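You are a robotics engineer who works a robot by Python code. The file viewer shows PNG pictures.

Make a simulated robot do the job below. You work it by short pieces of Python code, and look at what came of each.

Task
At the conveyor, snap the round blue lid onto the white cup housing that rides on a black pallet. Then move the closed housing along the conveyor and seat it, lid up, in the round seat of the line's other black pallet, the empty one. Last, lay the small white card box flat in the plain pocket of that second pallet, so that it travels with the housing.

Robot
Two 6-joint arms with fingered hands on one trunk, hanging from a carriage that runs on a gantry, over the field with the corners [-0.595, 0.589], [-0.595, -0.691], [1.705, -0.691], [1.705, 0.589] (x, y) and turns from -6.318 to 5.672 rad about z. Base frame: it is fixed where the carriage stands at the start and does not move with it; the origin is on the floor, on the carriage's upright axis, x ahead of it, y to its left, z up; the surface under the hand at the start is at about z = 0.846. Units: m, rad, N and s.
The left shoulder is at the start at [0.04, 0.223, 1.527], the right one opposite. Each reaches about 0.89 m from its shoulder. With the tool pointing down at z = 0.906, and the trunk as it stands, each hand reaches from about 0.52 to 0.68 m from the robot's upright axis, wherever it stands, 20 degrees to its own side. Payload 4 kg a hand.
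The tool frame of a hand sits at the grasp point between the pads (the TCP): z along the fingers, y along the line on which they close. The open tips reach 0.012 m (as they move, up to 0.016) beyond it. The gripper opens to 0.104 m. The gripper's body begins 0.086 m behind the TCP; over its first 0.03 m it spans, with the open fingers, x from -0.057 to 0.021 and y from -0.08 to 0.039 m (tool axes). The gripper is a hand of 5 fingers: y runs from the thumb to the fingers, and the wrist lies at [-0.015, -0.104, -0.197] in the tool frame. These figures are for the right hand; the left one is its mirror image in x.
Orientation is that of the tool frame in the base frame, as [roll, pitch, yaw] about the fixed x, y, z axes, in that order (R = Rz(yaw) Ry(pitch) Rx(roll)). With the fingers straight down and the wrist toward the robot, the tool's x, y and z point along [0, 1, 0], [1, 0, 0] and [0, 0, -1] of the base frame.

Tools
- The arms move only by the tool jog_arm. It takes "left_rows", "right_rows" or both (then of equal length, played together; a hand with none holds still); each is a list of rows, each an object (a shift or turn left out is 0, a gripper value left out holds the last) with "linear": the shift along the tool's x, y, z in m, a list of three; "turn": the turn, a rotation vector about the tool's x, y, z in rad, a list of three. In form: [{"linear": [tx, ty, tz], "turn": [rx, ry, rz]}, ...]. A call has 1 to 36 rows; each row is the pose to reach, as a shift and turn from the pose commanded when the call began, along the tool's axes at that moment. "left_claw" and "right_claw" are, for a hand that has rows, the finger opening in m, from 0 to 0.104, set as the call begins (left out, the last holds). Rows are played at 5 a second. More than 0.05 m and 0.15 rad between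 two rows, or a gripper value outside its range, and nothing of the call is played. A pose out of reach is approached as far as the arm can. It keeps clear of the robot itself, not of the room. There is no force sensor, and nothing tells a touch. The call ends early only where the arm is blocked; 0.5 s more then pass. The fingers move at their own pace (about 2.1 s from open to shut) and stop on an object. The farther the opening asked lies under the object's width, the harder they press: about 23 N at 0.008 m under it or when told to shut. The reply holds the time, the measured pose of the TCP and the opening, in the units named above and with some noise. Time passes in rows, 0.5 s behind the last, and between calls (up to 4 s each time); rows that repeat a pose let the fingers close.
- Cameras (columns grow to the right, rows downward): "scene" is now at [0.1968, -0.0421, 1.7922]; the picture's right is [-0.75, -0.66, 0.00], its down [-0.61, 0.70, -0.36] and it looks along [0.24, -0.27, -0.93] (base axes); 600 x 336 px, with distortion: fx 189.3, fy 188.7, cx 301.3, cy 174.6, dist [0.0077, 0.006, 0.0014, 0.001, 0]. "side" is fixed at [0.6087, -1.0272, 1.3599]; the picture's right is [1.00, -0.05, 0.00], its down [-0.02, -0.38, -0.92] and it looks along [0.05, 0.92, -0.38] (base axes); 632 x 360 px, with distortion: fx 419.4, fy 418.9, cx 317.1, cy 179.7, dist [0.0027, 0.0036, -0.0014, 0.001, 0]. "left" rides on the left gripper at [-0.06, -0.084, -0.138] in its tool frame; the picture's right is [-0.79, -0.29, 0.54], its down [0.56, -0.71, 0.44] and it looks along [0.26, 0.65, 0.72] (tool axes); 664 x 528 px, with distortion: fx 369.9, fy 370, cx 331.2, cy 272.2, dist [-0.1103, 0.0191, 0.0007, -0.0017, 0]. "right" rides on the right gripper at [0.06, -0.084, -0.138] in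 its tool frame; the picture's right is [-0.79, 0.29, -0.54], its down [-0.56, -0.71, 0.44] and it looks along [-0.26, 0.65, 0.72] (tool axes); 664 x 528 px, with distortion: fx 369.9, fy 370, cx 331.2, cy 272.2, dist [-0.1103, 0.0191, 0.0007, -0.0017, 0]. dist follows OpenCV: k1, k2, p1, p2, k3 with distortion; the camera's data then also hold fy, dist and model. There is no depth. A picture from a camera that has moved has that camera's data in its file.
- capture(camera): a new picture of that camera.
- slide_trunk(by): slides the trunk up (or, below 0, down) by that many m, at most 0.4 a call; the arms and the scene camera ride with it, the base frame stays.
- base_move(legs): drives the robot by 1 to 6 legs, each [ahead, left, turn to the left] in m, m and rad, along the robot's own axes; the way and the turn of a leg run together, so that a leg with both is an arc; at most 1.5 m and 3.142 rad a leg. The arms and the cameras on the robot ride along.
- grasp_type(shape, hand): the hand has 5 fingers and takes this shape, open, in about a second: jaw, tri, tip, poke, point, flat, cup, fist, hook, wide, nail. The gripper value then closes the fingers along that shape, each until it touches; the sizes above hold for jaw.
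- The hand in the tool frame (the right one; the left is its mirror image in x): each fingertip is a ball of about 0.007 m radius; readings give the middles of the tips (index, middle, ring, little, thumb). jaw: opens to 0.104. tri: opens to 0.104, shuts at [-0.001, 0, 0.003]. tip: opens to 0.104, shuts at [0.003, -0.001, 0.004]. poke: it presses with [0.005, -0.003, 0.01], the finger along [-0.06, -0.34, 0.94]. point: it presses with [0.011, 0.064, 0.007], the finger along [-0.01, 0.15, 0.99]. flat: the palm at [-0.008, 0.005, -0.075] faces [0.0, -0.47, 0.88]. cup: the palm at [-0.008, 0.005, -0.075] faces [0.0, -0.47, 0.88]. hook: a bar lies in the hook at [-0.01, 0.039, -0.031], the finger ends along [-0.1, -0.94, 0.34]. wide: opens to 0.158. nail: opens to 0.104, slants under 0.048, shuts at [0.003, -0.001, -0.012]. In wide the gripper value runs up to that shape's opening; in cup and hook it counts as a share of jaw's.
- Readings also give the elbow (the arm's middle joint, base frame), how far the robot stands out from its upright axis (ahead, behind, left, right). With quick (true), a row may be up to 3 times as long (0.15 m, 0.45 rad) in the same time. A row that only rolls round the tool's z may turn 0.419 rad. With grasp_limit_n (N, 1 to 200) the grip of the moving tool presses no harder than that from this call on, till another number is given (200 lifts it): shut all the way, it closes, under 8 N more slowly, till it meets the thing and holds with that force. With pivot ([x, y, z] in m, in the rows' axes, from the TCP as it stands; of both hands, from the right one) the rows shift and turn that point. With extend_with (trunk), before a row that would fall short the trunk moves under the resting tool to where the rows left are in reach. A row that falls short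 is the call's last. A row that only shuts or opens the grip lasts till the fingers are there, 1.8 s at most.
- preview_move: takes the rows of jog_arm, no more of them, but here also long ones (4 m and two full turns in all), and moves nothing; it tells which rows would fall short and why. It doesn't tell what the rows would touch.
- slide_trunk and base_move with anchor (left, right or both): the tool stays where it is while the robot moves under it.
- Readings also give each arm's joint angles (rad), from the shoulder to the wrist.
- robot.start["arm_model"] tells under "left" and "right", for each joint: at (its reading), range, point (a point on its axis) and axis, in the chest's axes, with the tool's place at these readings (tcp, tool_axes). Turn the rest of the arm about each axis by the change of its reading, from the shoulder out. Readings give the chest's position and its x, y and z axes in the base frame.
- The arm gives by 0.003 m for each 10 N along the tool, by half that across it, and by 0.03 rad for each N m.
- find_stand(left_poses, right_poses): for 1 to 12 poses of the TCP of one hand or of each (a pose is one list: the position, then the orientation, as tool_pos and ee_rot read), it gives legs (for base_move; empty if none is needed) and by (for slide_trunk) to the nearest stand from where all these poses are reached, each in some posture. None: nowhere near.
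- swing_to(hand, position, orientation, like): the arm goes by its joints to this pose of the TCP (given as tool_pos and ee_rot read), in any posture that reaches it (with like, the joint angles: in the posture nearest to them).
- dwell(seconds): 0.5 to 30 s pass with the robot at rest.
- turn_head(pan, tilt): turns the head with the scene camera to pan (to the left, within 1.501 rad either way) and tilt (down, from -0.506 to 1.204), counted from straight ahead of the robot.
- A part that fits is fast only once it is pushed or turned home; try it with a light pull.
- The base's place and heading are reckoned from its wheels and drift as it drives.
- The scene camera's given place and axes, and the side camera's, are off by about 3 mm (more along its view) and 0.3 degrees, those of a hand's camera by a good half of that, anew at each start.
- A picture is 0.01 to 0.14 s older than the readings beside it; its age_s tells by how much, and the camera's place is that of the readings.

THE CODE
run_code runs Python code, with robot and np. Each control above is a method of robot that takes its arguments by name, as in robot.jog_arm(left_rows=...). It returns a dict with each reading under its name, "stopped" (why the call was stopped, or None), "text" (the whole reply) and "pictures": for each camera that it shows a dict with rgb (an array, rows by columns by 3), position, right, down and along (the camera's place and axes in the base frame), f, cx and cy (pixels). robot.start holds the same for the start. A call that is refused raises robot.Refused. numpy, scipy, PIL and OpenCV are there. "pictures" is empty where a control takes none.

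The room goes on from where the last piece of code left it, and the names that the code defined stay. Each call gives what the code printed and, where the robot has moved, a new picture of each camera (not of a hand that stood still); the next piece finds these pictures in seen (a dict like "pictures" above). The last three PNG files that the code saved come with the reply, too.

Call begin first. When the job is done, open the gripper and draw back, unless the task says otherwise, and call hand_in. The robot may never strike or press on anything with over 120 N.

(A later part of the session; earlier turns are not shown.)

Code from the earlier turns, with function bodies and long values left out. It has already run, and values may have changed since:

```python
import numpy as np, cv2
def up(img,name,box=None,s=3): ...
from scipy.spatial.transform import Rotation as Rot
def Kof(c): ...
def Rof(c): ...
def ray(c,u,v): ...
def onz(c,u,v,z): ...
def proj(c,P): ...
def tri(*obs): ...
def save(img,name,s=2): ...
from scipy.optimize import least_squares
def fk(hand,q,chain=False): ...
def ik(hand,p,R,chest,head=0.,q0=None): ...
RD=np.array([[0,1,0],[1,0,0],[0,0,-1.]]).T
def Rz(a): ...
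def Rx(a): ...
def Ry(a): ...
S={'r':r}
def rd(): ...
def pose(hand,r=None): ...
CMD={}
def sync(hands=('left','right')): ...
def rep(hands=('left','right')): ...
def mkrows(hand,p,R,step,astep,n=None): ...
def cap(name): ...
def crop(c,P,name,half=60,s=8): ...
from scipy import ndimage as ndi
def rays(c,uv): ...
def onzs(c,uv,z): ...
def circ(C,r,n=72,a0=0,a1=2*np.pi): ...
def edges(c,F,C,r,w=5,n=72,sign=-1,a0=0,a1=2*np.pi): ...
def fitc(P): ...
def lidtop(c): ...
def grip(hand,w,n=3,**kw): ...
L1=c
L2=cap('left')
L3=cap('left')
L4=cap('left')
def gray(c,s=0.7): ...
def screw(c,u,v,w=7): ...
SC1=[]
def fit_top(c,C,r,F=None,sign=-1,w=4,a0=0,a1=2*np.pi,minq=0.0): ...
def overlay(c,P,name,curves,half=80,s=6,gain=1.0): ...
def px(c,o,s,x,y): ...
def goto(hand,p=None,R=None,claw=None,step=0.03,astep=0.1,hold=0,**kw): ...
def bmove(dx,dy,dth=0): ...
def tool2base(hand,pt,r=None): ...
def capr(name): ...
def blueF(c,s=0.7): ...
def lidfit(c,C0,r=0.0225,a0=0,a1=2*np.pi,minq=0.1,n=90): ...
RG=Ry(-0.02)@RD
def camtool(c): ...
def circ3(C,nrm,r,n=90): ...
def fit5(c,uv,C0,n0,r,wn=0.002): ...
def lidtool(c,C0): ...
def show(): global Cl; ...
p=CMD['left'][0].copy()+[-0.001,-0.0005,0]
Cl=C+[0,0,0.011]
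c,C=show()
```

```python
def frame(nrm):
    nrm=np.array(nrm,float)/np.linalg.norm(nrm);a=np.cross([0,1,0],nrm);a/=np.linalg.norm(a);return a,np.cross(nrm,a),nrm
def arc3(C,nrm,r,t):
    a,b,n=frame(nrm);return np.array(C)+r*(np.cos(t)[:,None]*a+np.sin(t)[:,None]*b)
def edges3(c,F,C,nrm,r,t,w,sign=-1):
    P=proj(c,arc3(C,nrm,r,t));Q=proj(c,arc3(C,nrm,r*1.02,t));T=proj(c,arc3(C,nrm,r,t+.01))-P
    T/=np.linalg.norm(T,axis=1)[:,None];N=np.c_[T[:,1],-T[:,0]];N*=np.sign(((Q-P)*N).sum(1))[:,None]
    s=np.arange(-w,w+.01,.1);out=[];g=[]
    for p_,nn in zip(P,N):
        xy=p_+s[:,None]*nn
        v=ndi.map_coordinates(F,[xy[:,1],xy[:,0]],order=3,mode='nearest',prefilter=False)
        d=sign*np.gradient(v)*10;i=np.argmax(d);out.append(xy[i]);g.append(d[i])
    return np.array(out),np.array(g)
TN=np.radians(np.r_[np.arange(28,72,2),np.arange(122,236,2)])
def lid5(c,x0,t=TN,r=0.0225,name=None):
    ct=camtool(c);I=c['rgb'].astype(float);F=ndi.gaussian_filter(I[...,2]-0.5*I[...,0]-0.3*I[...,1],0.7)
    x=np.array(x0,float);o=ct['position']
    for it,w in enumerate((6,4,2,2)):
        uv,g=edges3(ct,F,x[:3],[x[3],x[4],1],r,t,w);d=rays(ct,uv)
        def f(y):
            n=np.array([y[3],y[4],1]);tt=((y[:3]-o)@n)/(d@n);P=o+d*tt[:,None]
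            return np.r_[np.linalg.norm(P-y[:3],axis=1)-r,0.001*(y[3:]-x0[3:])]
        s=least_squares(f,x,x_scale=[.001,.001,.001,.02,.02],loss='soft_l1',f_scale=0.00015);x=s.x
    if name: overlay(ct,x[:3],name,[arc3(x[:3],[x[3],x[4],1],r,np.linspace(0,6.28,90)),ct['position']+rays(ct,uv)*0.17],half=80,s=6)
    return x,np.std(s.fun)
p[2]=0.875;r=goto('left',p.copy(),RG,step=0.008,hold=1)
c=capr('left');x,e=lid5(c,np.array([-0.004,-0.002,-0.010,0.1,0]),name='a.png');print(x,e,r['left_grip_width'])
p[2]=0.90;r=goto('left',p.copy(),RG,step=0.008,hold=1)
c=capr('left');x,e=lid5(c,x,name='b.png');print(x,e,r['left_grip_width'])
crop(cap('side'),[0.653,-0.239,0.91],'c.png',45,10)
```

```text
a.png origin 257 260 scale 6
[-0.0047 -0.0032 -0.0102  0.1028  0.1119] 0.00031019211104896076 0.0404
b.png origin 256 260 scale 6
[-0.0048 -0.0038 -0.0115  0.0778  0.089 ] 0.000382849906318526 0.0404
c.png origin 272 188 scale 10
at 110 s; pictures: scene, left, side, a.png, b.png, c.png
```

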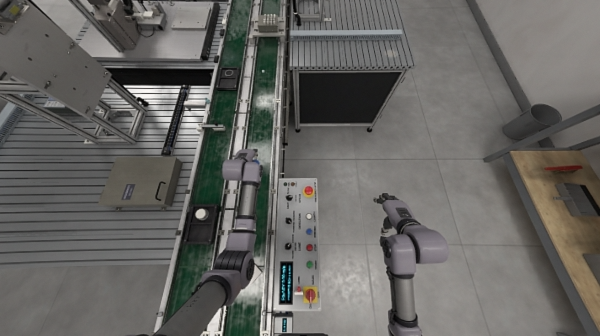

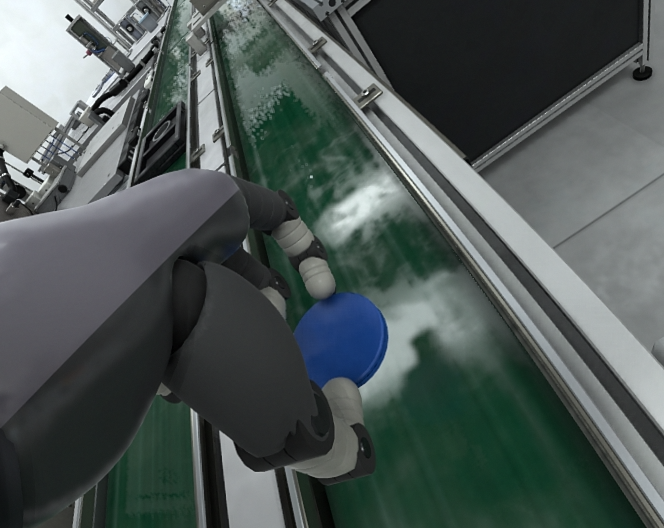

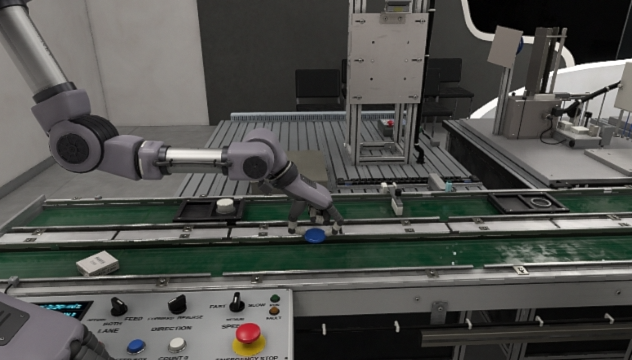

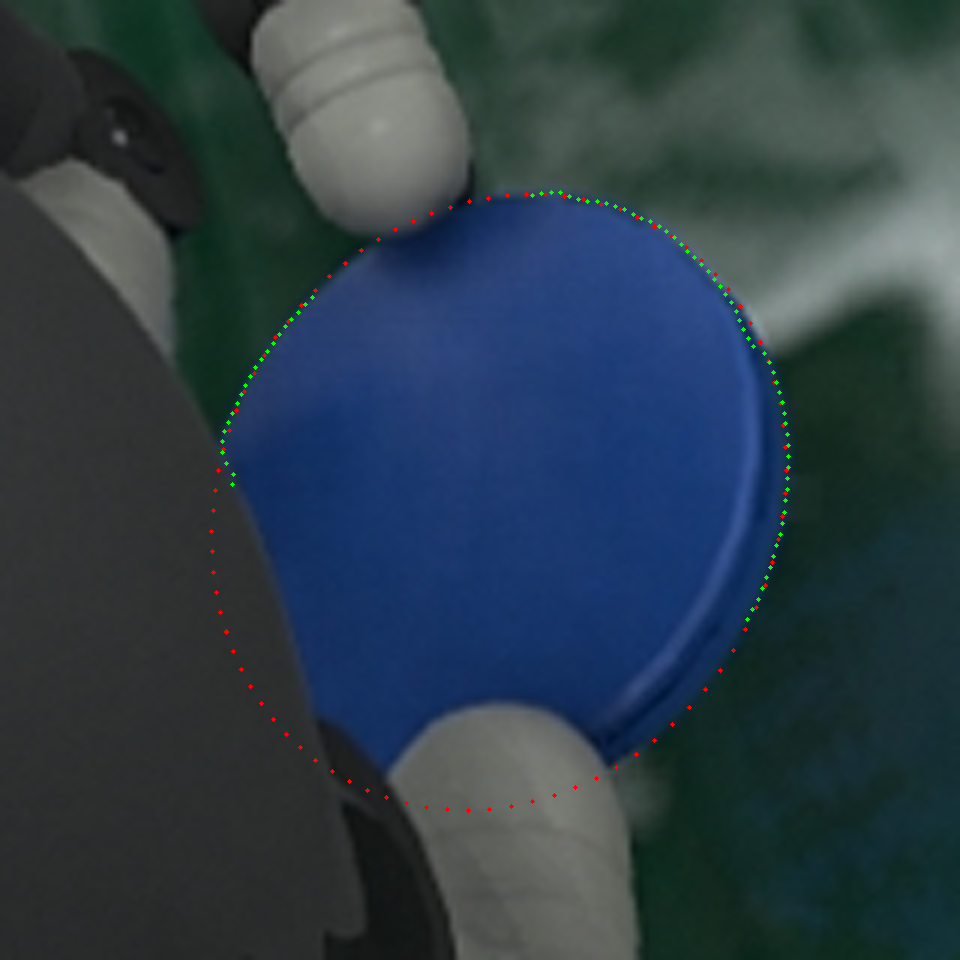

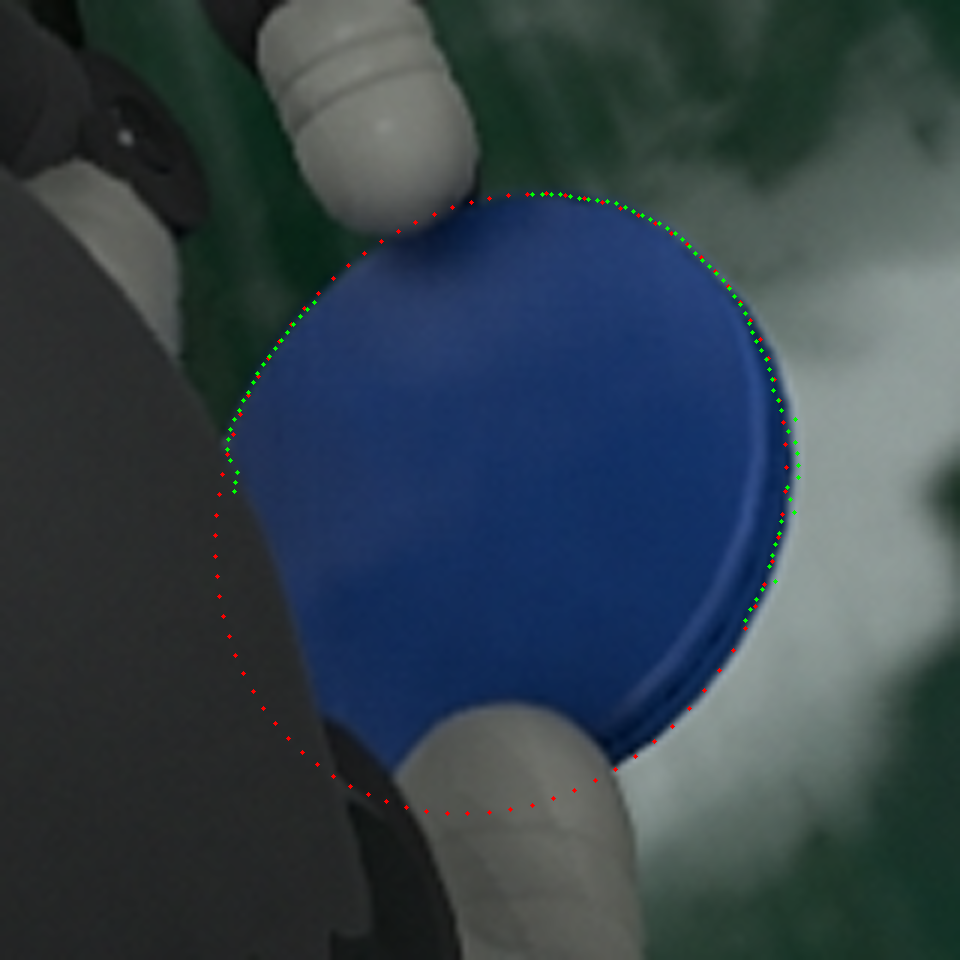

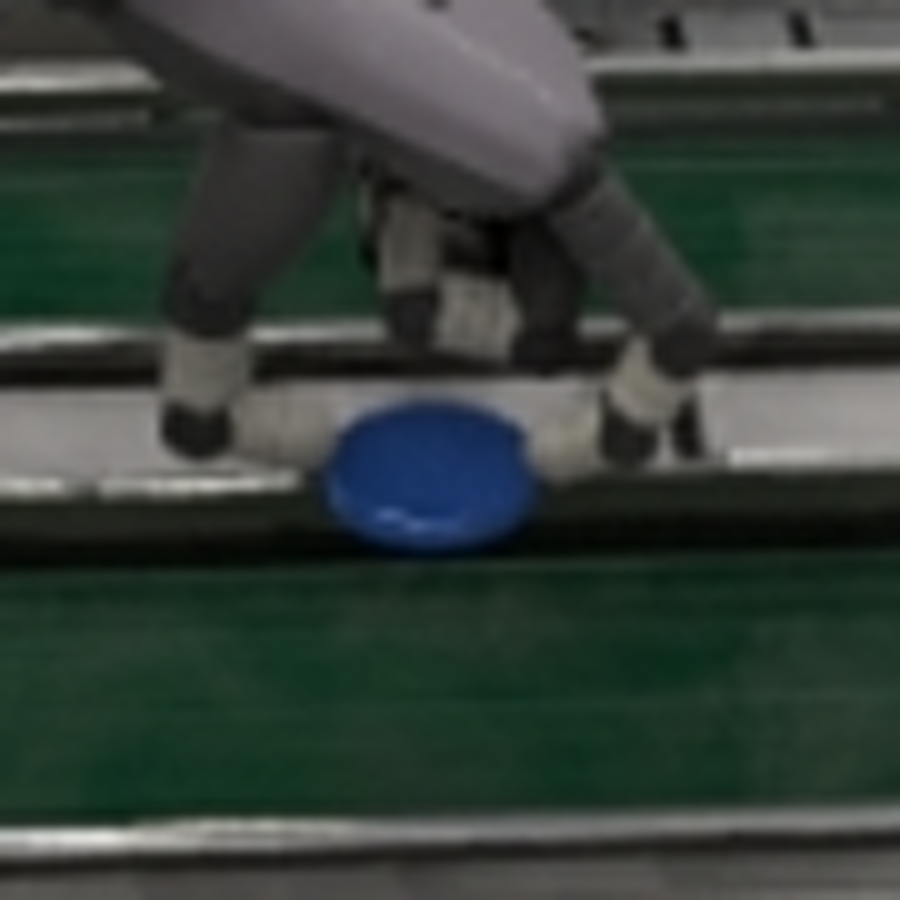

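```python
TF=np.radians(np.arange(36,72,2));TT=np.radians(np.arange(122,250,2));TB=np.radians(np.arange(170,250,3))
def lidcyl(c,x0,name=None,r=0.0225,h=0.006,TF=TF,TT=TT,TB=TB,ws=(2,1.5,1.5)):
    ct=camtool(c);I=c['rgb'].astype(float);F=ndi.gaussian_filter(I[...,2]-0.7*I[...,0]-0.3*I[...,1],0.7);B=ndi.gaussian_filter(I[...,2],0.6)
    x=np.array(x0,float);o=ct['position']
    for w in ws:
        n=np.array([x[3],x[4],1]);n/=np.linalg.norm(n)
        u1,_=edges3(ct,F,x[:3],n,r,np.r_[TF,TT[TT<2.6]],w)
        u2,_=edges3(ct,B,x[:3],n,r,TT[TT>=2.9],w)
        uv=np.r_[u1,u2];d=rays(ct,uv)
        def f(y):
            n=np.array([y[3],y[4],1]);tt=((y[:3]-o)@n)/(d@n);P=o+d*tt[:,None]
            return np.r_[np.linalg.norm(P-y[:3],axis=1)-r,0.001*(y[3:]-x0[3:])]
        s=least_squares(f,x,x_scale=[.001,.001,.001,.02,.02],loss='soft_l1',f_scale=0.00015);x=s.x
    n=np.array([x[3],x[4],1]);n/=np.linalg.norm(n);t=np.linspace(0,6.28,90)
    if name: overlay(ct,x[:3],name,[arc3(x[:3],n,r,t),o+d*0.17,arc3(x[:3]+n*h,n,r,t)],half=80,s=6)
    return x,np.std(s.fun)
uv=[px(c,(256,260),6,*q)[1:] for q in [(228,447),(258,376),(315,302),(382,243),(545,195),(620,208),(690,252),(742,320),(766,400),(766,480),(742,570),(690,655),(625,713)]]
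x,e=fit5(camtool(c),uv,[-0.004,-0.002,-0.011],np.array([0.1,0,1.]),0.0225,0.0005);print(x,e)
x,e=lidcyl(c,x,'a.png');print(x,e);XL=x
```

```text
[-0.0033 -0.     -0.0079  0.115   0.0195] 9.405696357969644e-05
a.png origin 254 258 scale 6
[-0.0045 -0.0028 -0.0123  0.085  -0.0234] 0.00014275418006573425
at 110 s; pictures: a.png
```

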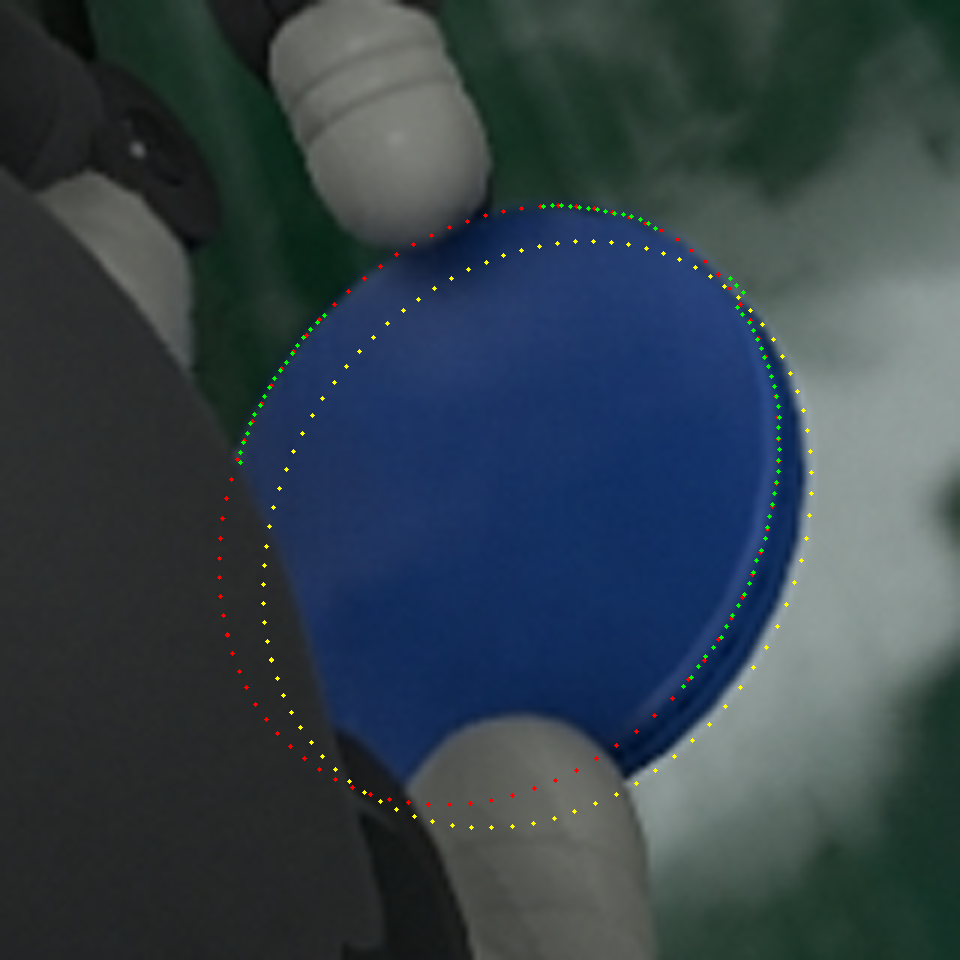

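```python
RL=Rx(-0.09)@Ry(-0.01)@RD
r=goto('left',[0.60,-0.18,0.96],RL,step=0.015)
bmove(-0.16,0.13);rep()
r=goto('left',[0.40,-0.005,0.95],RL,step=0.015,hold=1);rep(['left'])
c=capr('left');A1=c
x,e=lidcyl(c,XL,'a.png');print(x,e)
for P in SC1: print(proj(c,P))
```

```text
left [ 0.4394 -0.0492  0.9612] [3.129 0.085 1.57 ] w 0.0404 q [ 0.155  0.082  0.     1.663  0.154 -1.157  0.028] | cmd-meas [0. 0. 0.]
right [ 0.2281 -0.6134  1.0216] [ 3.14  -0.005  1.569] w 0.1039 q [-0.435  0.098  0.     2.405  0.051 -1.321  0.075] | cmd-meas [0. 0. 0.]
t 113.8 base [-0.0996, -0.3329, 0.001] chest [-0.0993, -0.3315, 1.4462] stopped None
left [ 0.3989 -0.0052  0.9513] [3.127 0.095 1.571] w 0.0404 q [ 0.026  0.236  0.     1.752  0.295 -1.11   0.065] | cmd-meas [ 0.0011  0.0002 -0.0013]
t 115.2 base [-0.0999, -0.3326, 0.001] chest [-0.0996, -0.3313, 1.4462] stopped None
a.png origin 254 258 scale 6
[-0.004  -0.0015 -0.0103  0.1074 -0.0121] 0.00016442484309689813
[[330.0565 352.5522]]
[[456.8141 279.3022]]
[[597.1516 490.8623]]
[[405.7633 572.4322]]
at 115 s; pictures: scene, right, left, side, a.png
```

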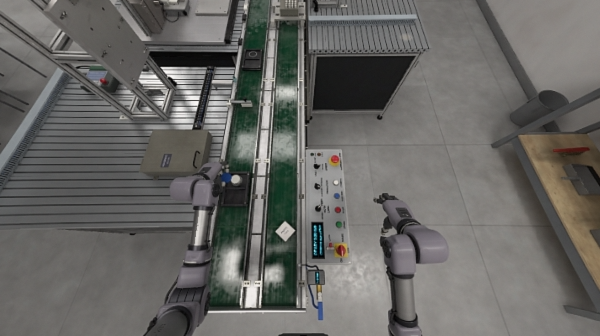

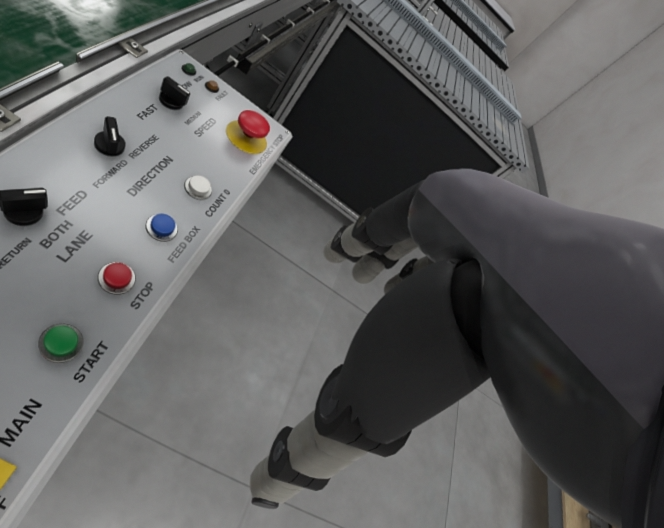

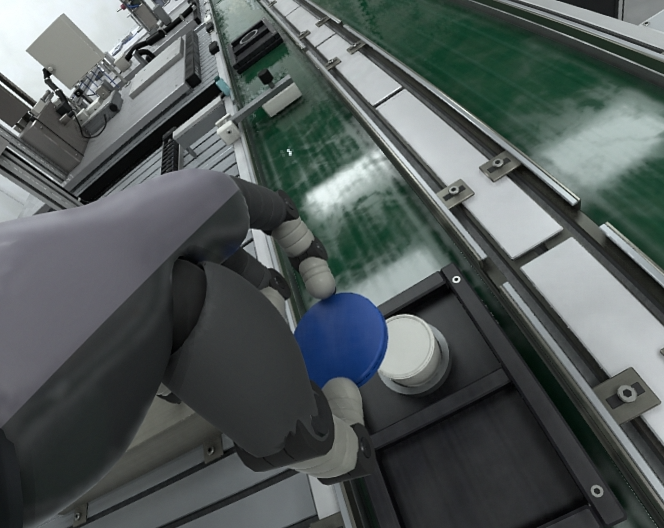

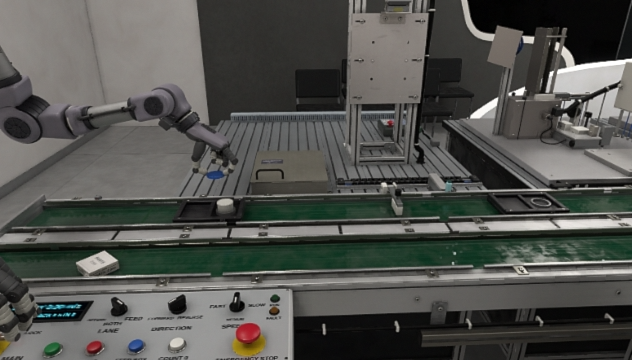

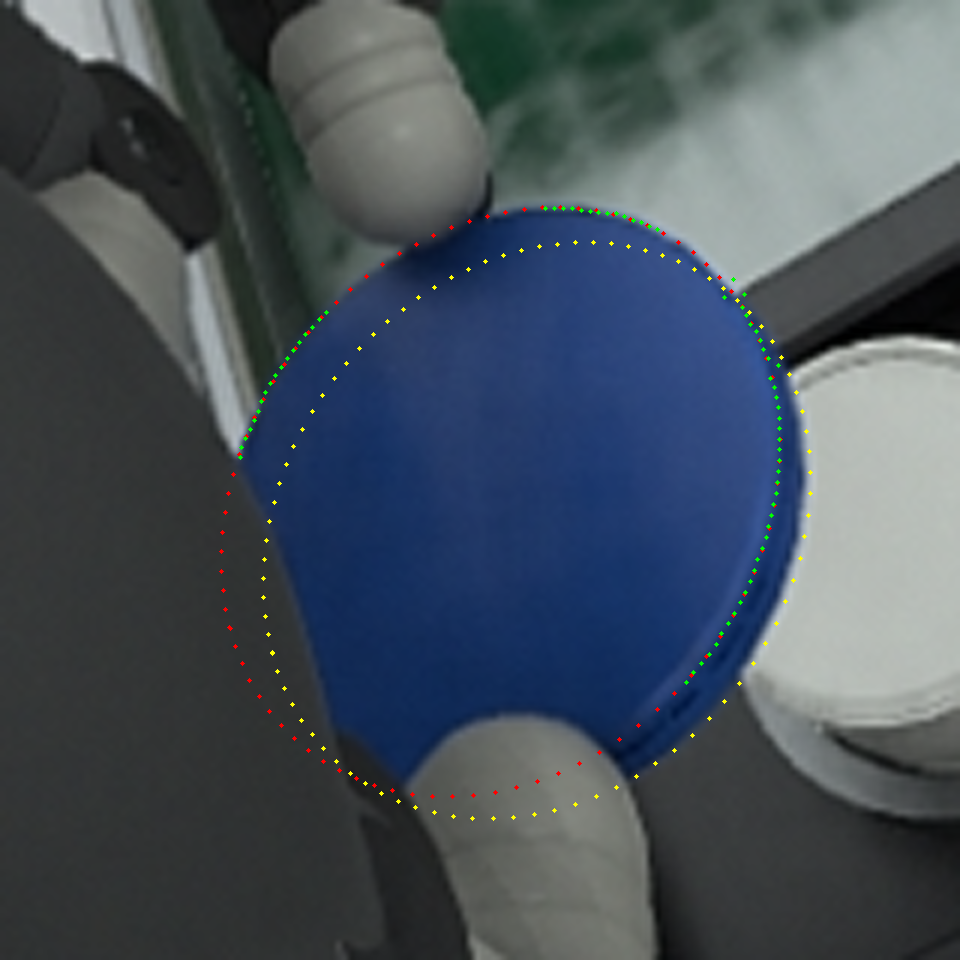

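```python
PC1=np.array([0.382,-0.022,0.866])
SCR=np.array([[.07,.052,0],[.07,-.052,0],[-.07,-.052,0],[-.07,.052,0]])
def moved(c,x):
    d=dict(c);R=Rot.from_rotvec(x[3:6]).as_matrix()@Rof(c)
    d['position']=np.array(c['position'])+x[:3];d['right'],d['down'],d['along']=R[:,0],R[:,1],R[:,2];return d
def getscrews(c,Ps,idx,w=8):
    out={}
    for i in idx:
        uv=proj(c,Ps[i])[0]
        if 10<uv[0]<654 and 10<uv[1]<518:
            s=screw(c,*uv,w=w)
            if s is not None: out[i]=s
    return out
def relocate(c,Ps,idx,w=8,verbose=False):
    ob=getscrews(c,Ps,idx,w);k=list(ob);uv=np.array([ob[i] for i in k])
    s=least_squares(lambda x:np.r_[((proj(moved(c,x),Ps[k])-uv)/0.15).ravel(),x[:3]/0.004,x[3:]/0.003],np.zeros(6),x_scale=0.001)
    if verbose: print(k,s.x,(proj(moved(c,s.x),Ps[k])-uv).ravel().round(2))
    return moved(c,s.x)
PS1=PC1+SCR
LL=[relocate(c,PS1,range(4),verbose=True) for c in (L1,L2,L3,L4)]
def groove(c,C,r,w=1.5,n=72):
    G=-ndi.gaussian_laplace(c['rgb'].astype(float).mean(2),0.8)
    P=proj(c,circ(C,r,n));Q=proj(c,circ(C,r*1.02,n));N=Q-P;N/=np.linalg.norm(N,axis=1)[:,None]
    s=np.arange(-w,w+.01,.1);out=[]
    for p_,nn in zip(P,N):
        xy=p_+s[:,None]*nn;v=ndi.map_coordinates(G,[xy[:,1],xy[:,0]],order=3,mode='nearest');out.append(xy[np.argmin(v)])
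    return np.array(out)
x=np.array([0.4205,-0.022,0.885,0.0188])
for it in range(3):
    U=[groove(c,x[:3],x[3]) for c in LL]
    s=least_squares(lambda y:np.concatenate([np.linalg.norm(onzs(c,u,y[2])[:,:2]-y[:2],axis=1)-y[3] for c,u in zip(LL,U)]),x,loss='cauchy',f_scale=0.0001,x_scale=0.001);x=s.x
print(x,np.median(abs(s.fun)));CUPT=x[:3].copy()
overlay(LL[2],CUPT,'a.png',[circ(CUPT,x[3])],half=50,s=9)
a1=relocate(A1,PS1,[1,2],verbose=True)
overlay(a1,CUPT,'b.png',[circ(CUPT,x[3]),circ([*CUPT[:2],0.862],0.025)],half=50,s=9)
```

```text
[0, 1, 2, 3] [ 0.0006  0.0003 -0.001   0.0001  0.0026  0.0001] [ 0.18 -0.13 -0.21  0.13  0.14 -0.02 -0.11  0.02]
[0, 1, 2] [ 0.0009 -0.0007 -0.0028  0.0033 -0.0002 -0.0008] [-0.13  0.03  0.15  0.03 -0.02 -0.05]
[0, 1, 2] [ 0.0019 -0.0011 -0.0009  0.0032  0.0025 -0.0016] [-0.15  0.03  0.19  0.04 -0.03 -0.04]
[0, 1] [-0.0001  0.0005 -0.0003  0.0005  0.     -0.0023] [-0.02 -0.04  0.02  0.03]
[ 0.4207 -0.0221  0.8839  0.0186] 0.0001572739099354424
a.png origin 391 261 scale 9
[1, 2] [ 0.0002 -0.0003 -0.0023 -0.      0.     -0.0014] [ 0.02 -0.01 -0.01  0.  ]
b.png origin 349 294 scale 9
at 115 s; pictures: a.png, b.png
```

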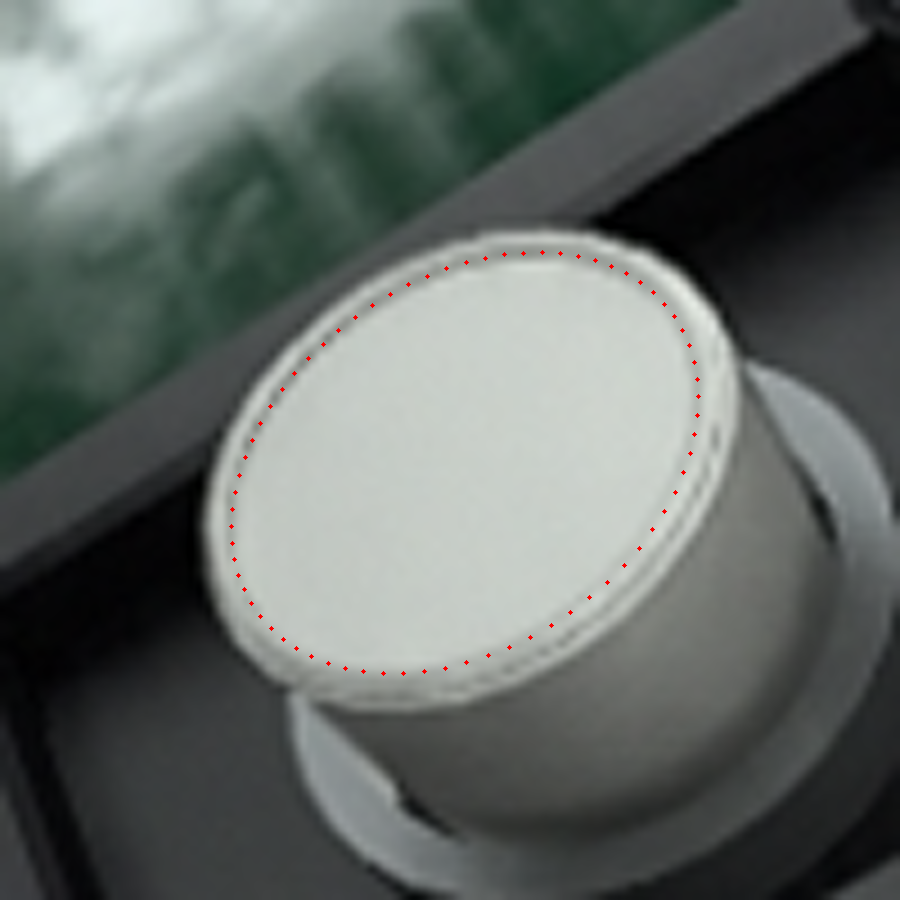

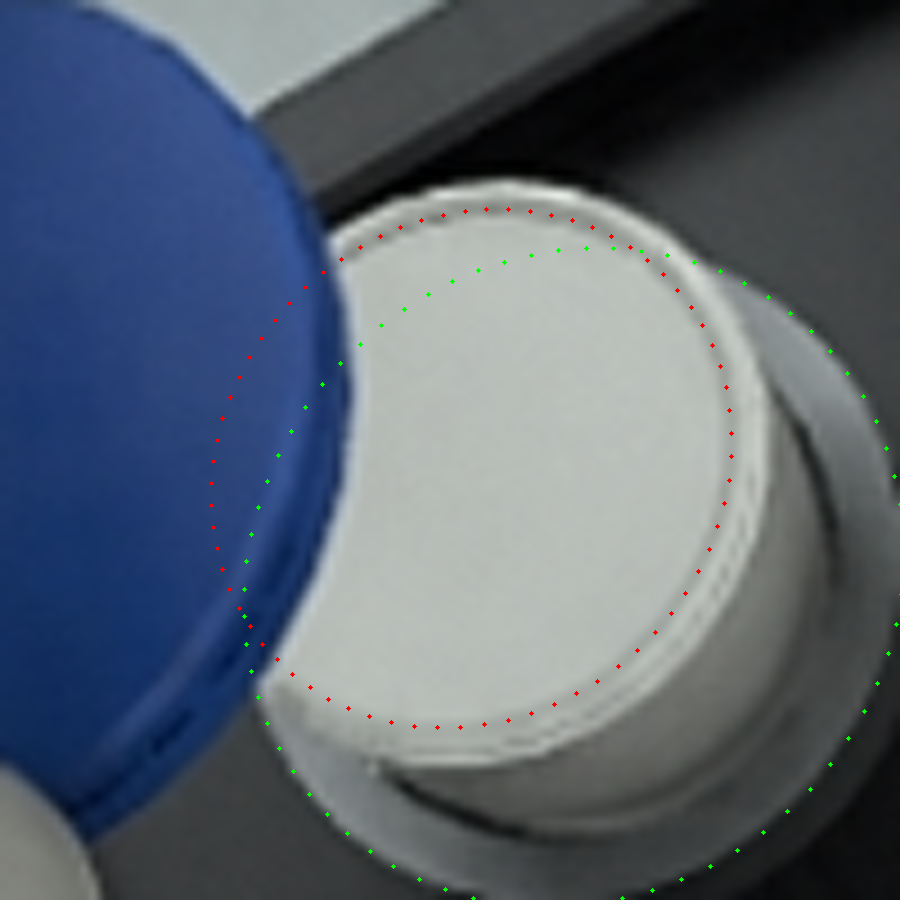

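```python
MNT=np.array([-0.06,-0.084,-0.138])
def t2b(c,pt):
    R=Rof(c)@Rof(camtool(c)).T
    return np.array(c['position'])+R@(np.array(pt)-MNT),R
XL=np.array([-0.004,-0.0015,-0.0103,0.10,-0.01])
def lidstate(name=None,idx=(1,2)):
    c=capr('left');a=relocate(c,PS1,idx,verbose=True)
    x,e=lidcyl(c,XL)
    # slide along the ray to the plane between the tips
    d=x[:3]-MNT;xc=MNT+d*(-0.0014-MNT[1])/d[1]
    P,R=t2b(a,xc);n=R@np.array([x[3],x[4],1])
    print('cmd',CMD['left'][0],'lid tool',x,'->',xc,'\n lid-cup',P-CUPT,'n',n,'w',S['r']['left_grip_width'])
    if name: overlay(a,P,name,[circ(P,0.0225),circ([*CUPT[:2],0.862],0.025),circ([*CUPT[:2],P[2]],0.0225)],half=90,s=5)
    return a,P
a,P=lidstate()
p=CMD['left'][0]+(np.array([*CUPT[:2],0.925])-P)
r=goto('left',p,RL,step=0.012,hold=1);a,P=lidstate()
p=CMD['left'][0]+(np.array([*CUPT[:2],0.902])-P)
r=goto('left',p,RL,step=0.008,hold=1);a,P=lidstate('a.png')
crop(cap('side'),[0.42,-0.022,0.89],'c.png',35,12)
```

```text
[1, 2] [ 0.0002 -0.0003 -0.0023 -0.      0.     -0.0014] [ 0.02 -0.01 -0.01  0.  ]
cmd [ 0.4   -0.005  0.95 ] lid tool [-0.004  -0.0016 -0.0105  0.1059 -0.0135] -> [-0.0039 -0.0014 -0.0102] 
 lid-cup [-0.0205  0.0137  0.0746] n [ 0.0021  0.0106 -1.0056] w 0.0404
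[1] [ 0.0004  0.0002  0.0002  0.     -0.0001  0.    ] [-0. -0.]
cmd [ 0.4205 -0.0187  0.9165] lid tool [-0.0044 -0.0025 -0.0118  0.0961 -0.0283] -> [-0.0036 -0.0014 -0.0101] 
 lid-cup [-0.0007  0.0001  0.0418] n [-0.0147  0.0005 -1.005 ] w 0.0404
[1] [ 0.0004 -0.0005  0.0003 -0.     -0.0001 -0.    ] [ 0. -0.]
cmd [ 0.4212 -0.0188  0.8929] lid tool [-0.0047 -0.003  -0.0126  0.0987 -0.0397] -> [-0.0036 -0.0014 -0.0102] 
 lid-cup [0.0001 0.0002 0.0204] n [-0.0247  0.0049 -1.0053] w 0.0404
a.png origin 243 248 scale 5
c.png origin 189 165 scale 12
at 118 s; pictures: scene, left, side, a.png, c.png
```

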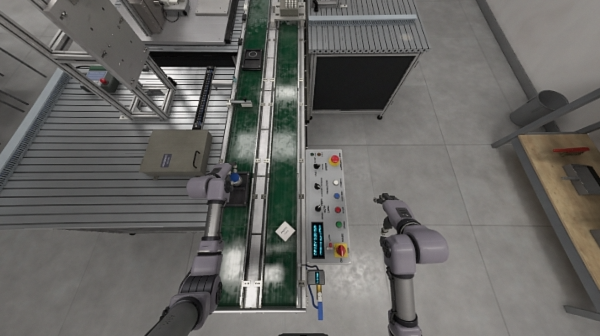

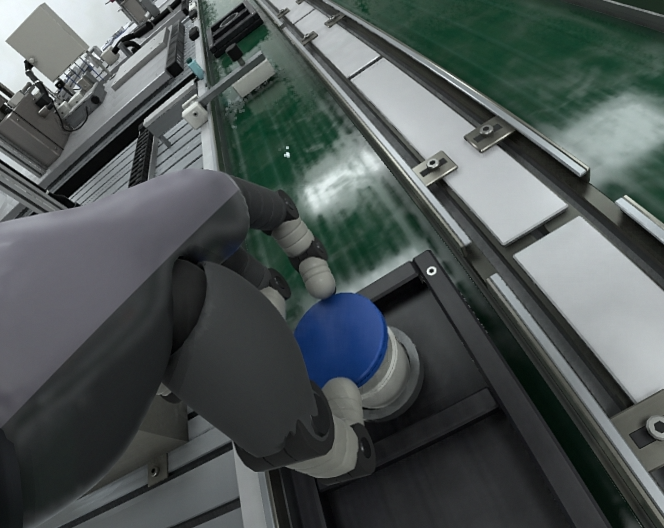

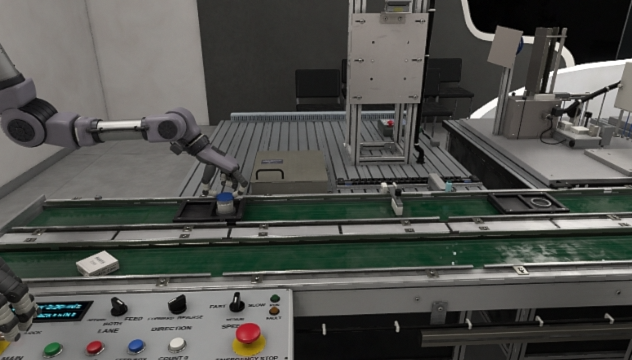

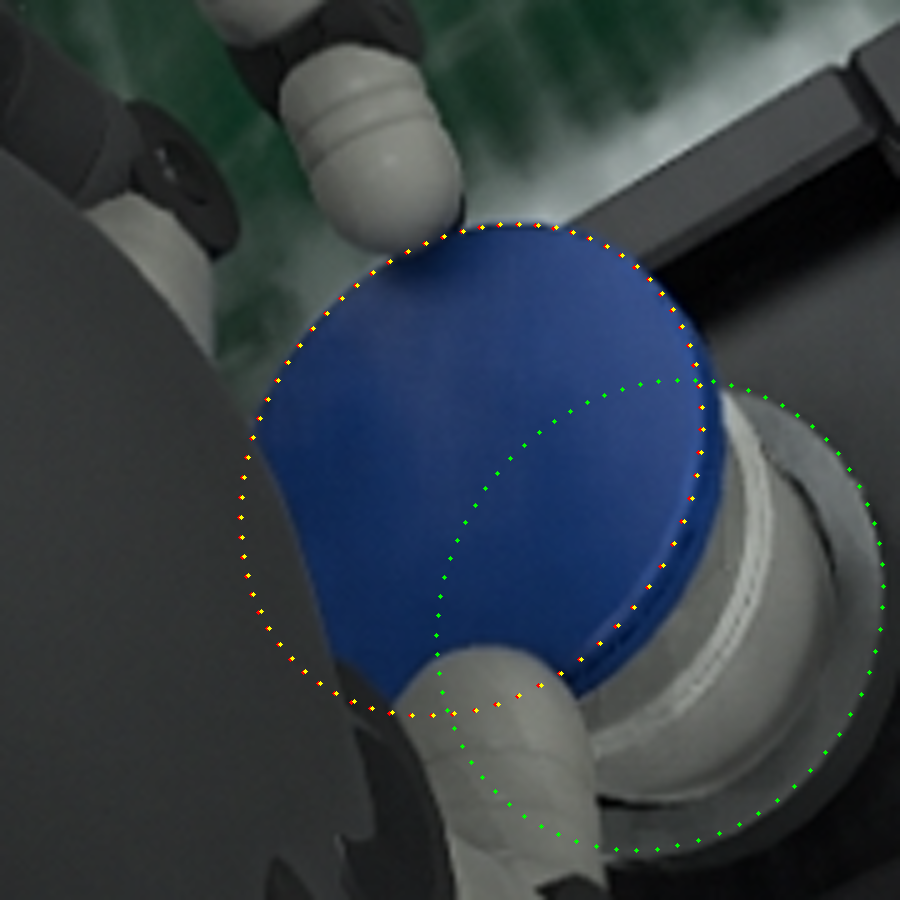

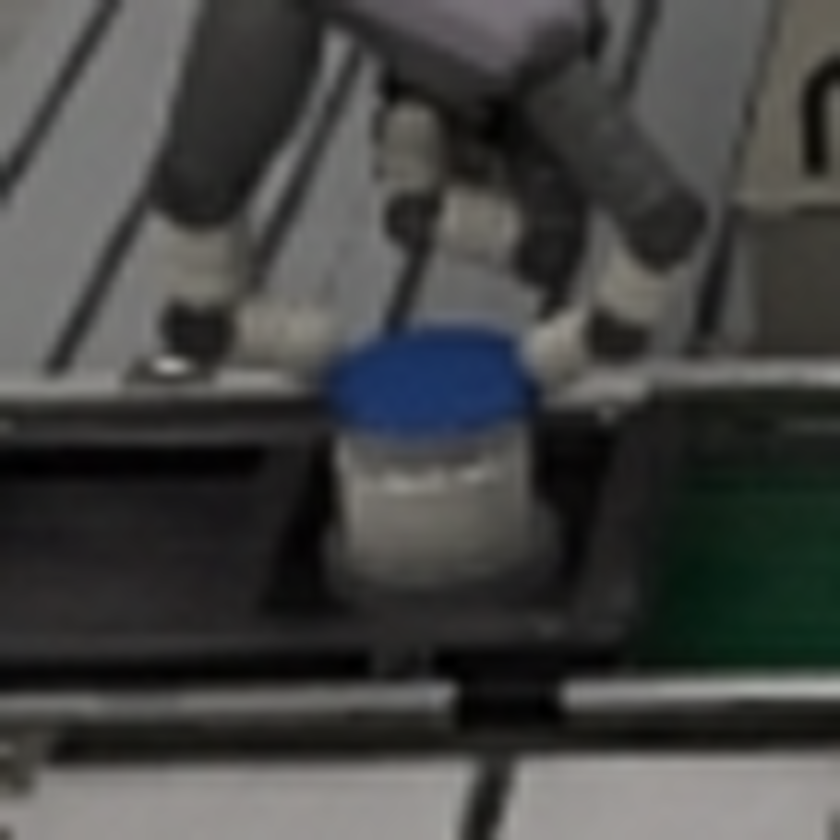

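```python
for h in (0.011,0.008,0.006):
    p=CMD['left'][0]+(CUPT+[0,0,h]-P)*[0.7,0.7,1]
    r=goto('left',p,RL,step=0.004,hold=1);a,P=lidstate('a.png')
crop(cap('side'),[0.42,-0.022,0.89],'c.png',35,12)
```

```text
[1] [-0.001   0.0004 -0.0007  0.      0.0001  0.    ] [0. 0.]
cmd [ 0.4211 -0.019   0.8834] lid tool [-0.0045 -0.0028 -0.0123  0.0947 -0.033 ] -> [-0.0036 -0.0014 -0.0102] 
 lid-cup [-0.0007 -0.001   0.0112] n [-0.0177  0.001  -1.0048] w 0.0404
a.png origin 243 248 scale 5
[1] [-0.0001 -0.0006 -0.     -0.0001  0.     -0.    ] [ 0. -0.]
cmd [ 0.4216 -0.0182  0.8803] lid tool [-0.0048 -0.0031 -0.0131  0.0845 -0.0455] -> [-0.0037 -0.0014 -0.0105] 
 lid-cup [0.001  0.0009 0.0083] n [-0.0326 -0.0093 -1.0041] w 0.0404
a.png origin 243 248 scale 5
[1] [ 0.     -0.0012  0.0001 -0.0001 -0.     -0.0001] [ 0. -0.]
cmd [ 0.4209 -0.0189  0.8779] lid tool [-0.0046 -0.0024 -0.0128  0.0821 -0.055 ] -> [-0.0039 -0.0014 -0.0112] 
 lid-cup [0.0006 0.0005 0.0088] n [-0.0423 -0.0096 -1.0039] w 0.0406
a.png origin 243 247 scale 5
c.png origin 189 165 scale 12
at 119 s; pictures: scene, left, side, a.png, c.png
```

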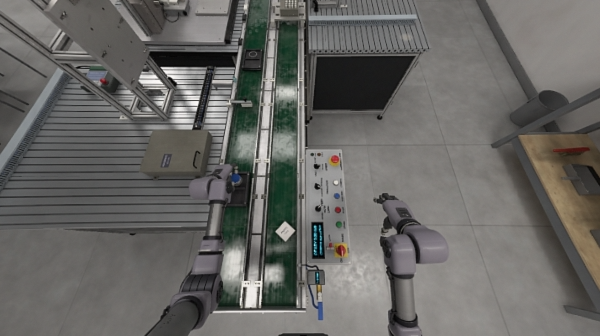

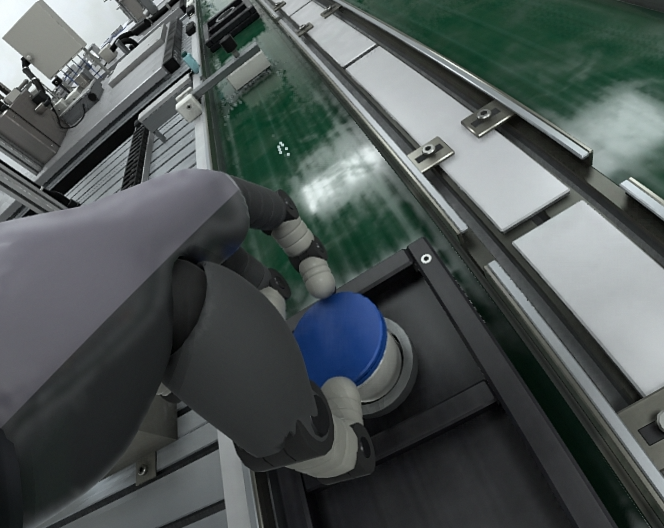

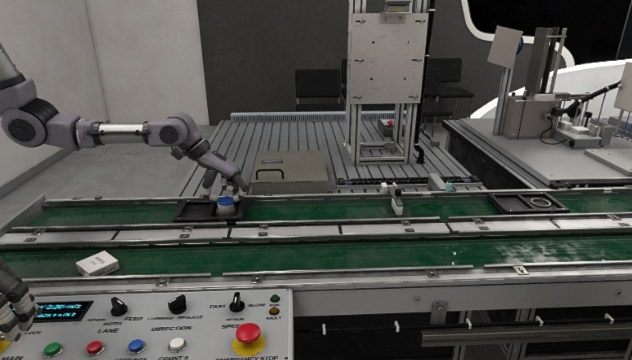

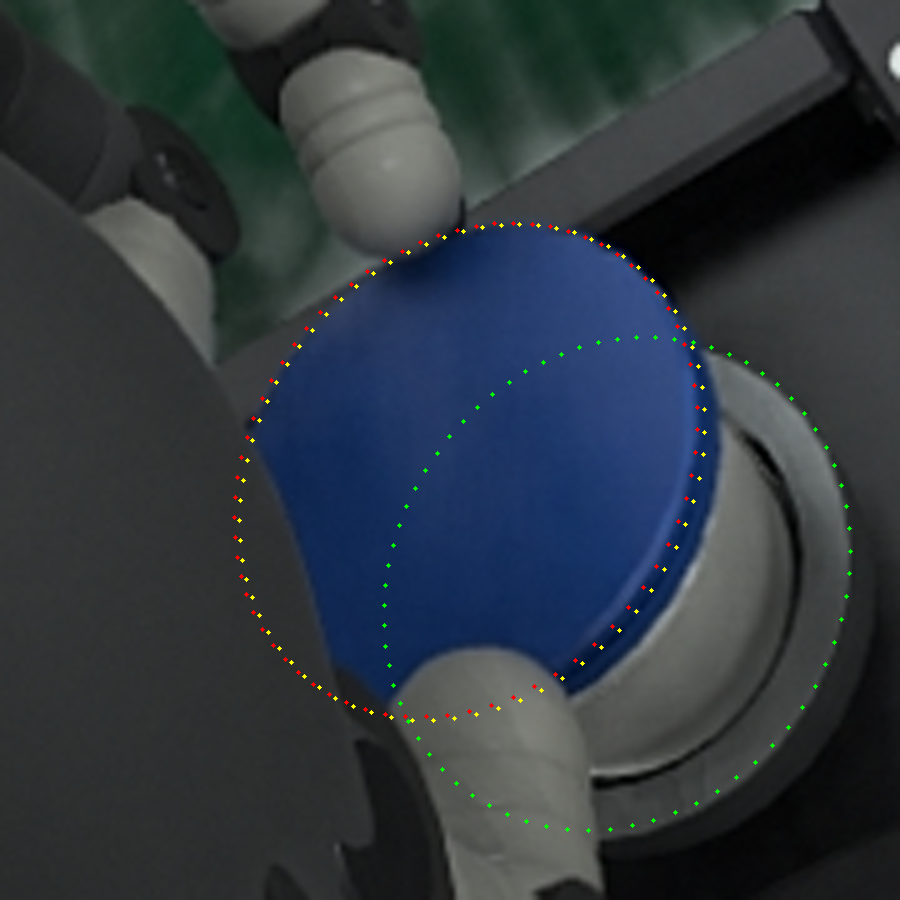

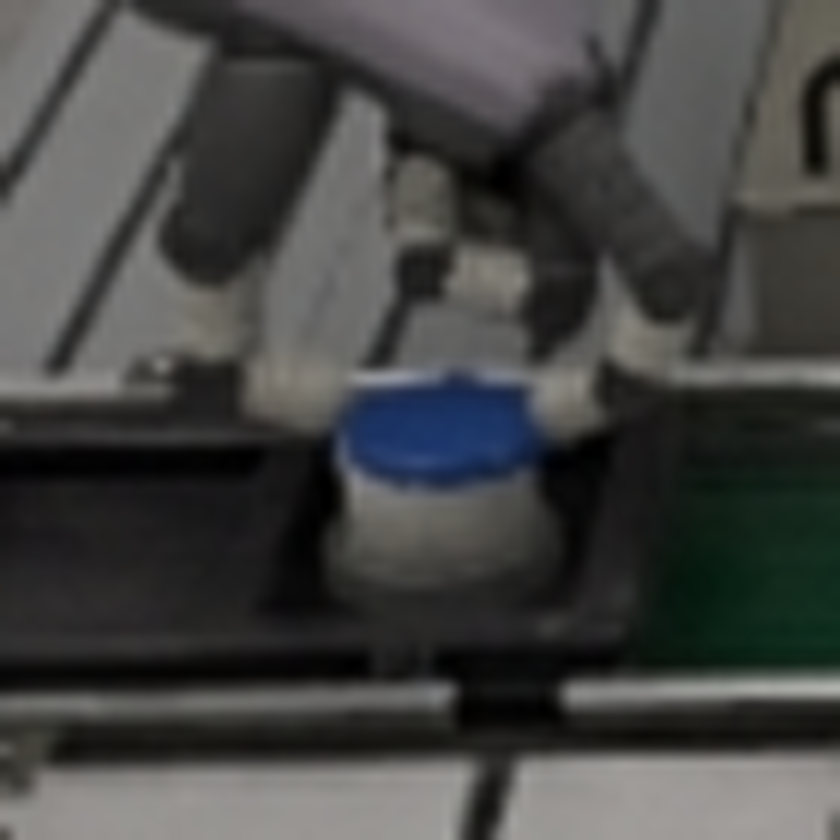

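```python
p=CMD['left'][0]+[-0.0004,-0.0003,0.0012]
r=goto('left',p,RL,step=0.004,hold=1);a,P=lidstate()
r=grip('left',0.053,7);c=capr('left');crop(c,P,'a.png',90,5);print(r['left_grip_width'],r['left_fingertips'])
p=CMD['left'][0]+[0,0,0.035]
r=goto('left',p,RL,step=0.006)
r=goto('left',[0.40,0.0,0.95],RD,claw=0.075,step=0.02,hold=1);B1=capr('left');b1=relocate(B1,PS1,[0,1,2],verbose=True)
C,e=lidfit(b1,CUPT+[0,0,0.008]);print(C-CUPT,e)
overlay(b1,CUPT,'b.png',[circ(CUPT+[0,0,.008],0.0225),circ([*CUPT[:2],0.862],0.025)],half=60,s=8)
crop(cap('side'),[0.42,-0.022,0.89],'c.png',35,12)
```

```text
[1] [-0.0002  0.0002 -0.0001  0.      0.      0.    ] [-0.  0.]
cmd [ 0.4205 -0.0192  0.8791] lid tool [-0.0046 -0.0026 -0.0131  0.0786 -0.0556] -> [-0.0038 -0.0014 -0.0113] 
 lid-cup [0.0008 0.0002 0.0079] n [-0.0419 -0.0139 -1.0036] w 0.0406
a.png origin 240 242 scale 5
0.0527 [[-0.0094, 0.0332, -0.0084], [0.0106, -0.004, -0.0483], [0.0266, -0.0076, -0.0551], [0.0421, -0.0083, -0.0624], [-0.0004, -0.0342, -0.0095]]
[0, 1, 2] [ 0.0017 -0.0011 -0.0022  0.002  -0.0002 -0.0005] [-0.09  0.04  0.12  0.01 -0.02 -0.03]
[-0.0028 -0.0019  0.0125] 0.00017633565527821874
b.png origin 354 275 scale 8
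c.png origin 189 165 scale 12
at 125 s; pictures: scene, left, side, a.png, b.png, c.png
```

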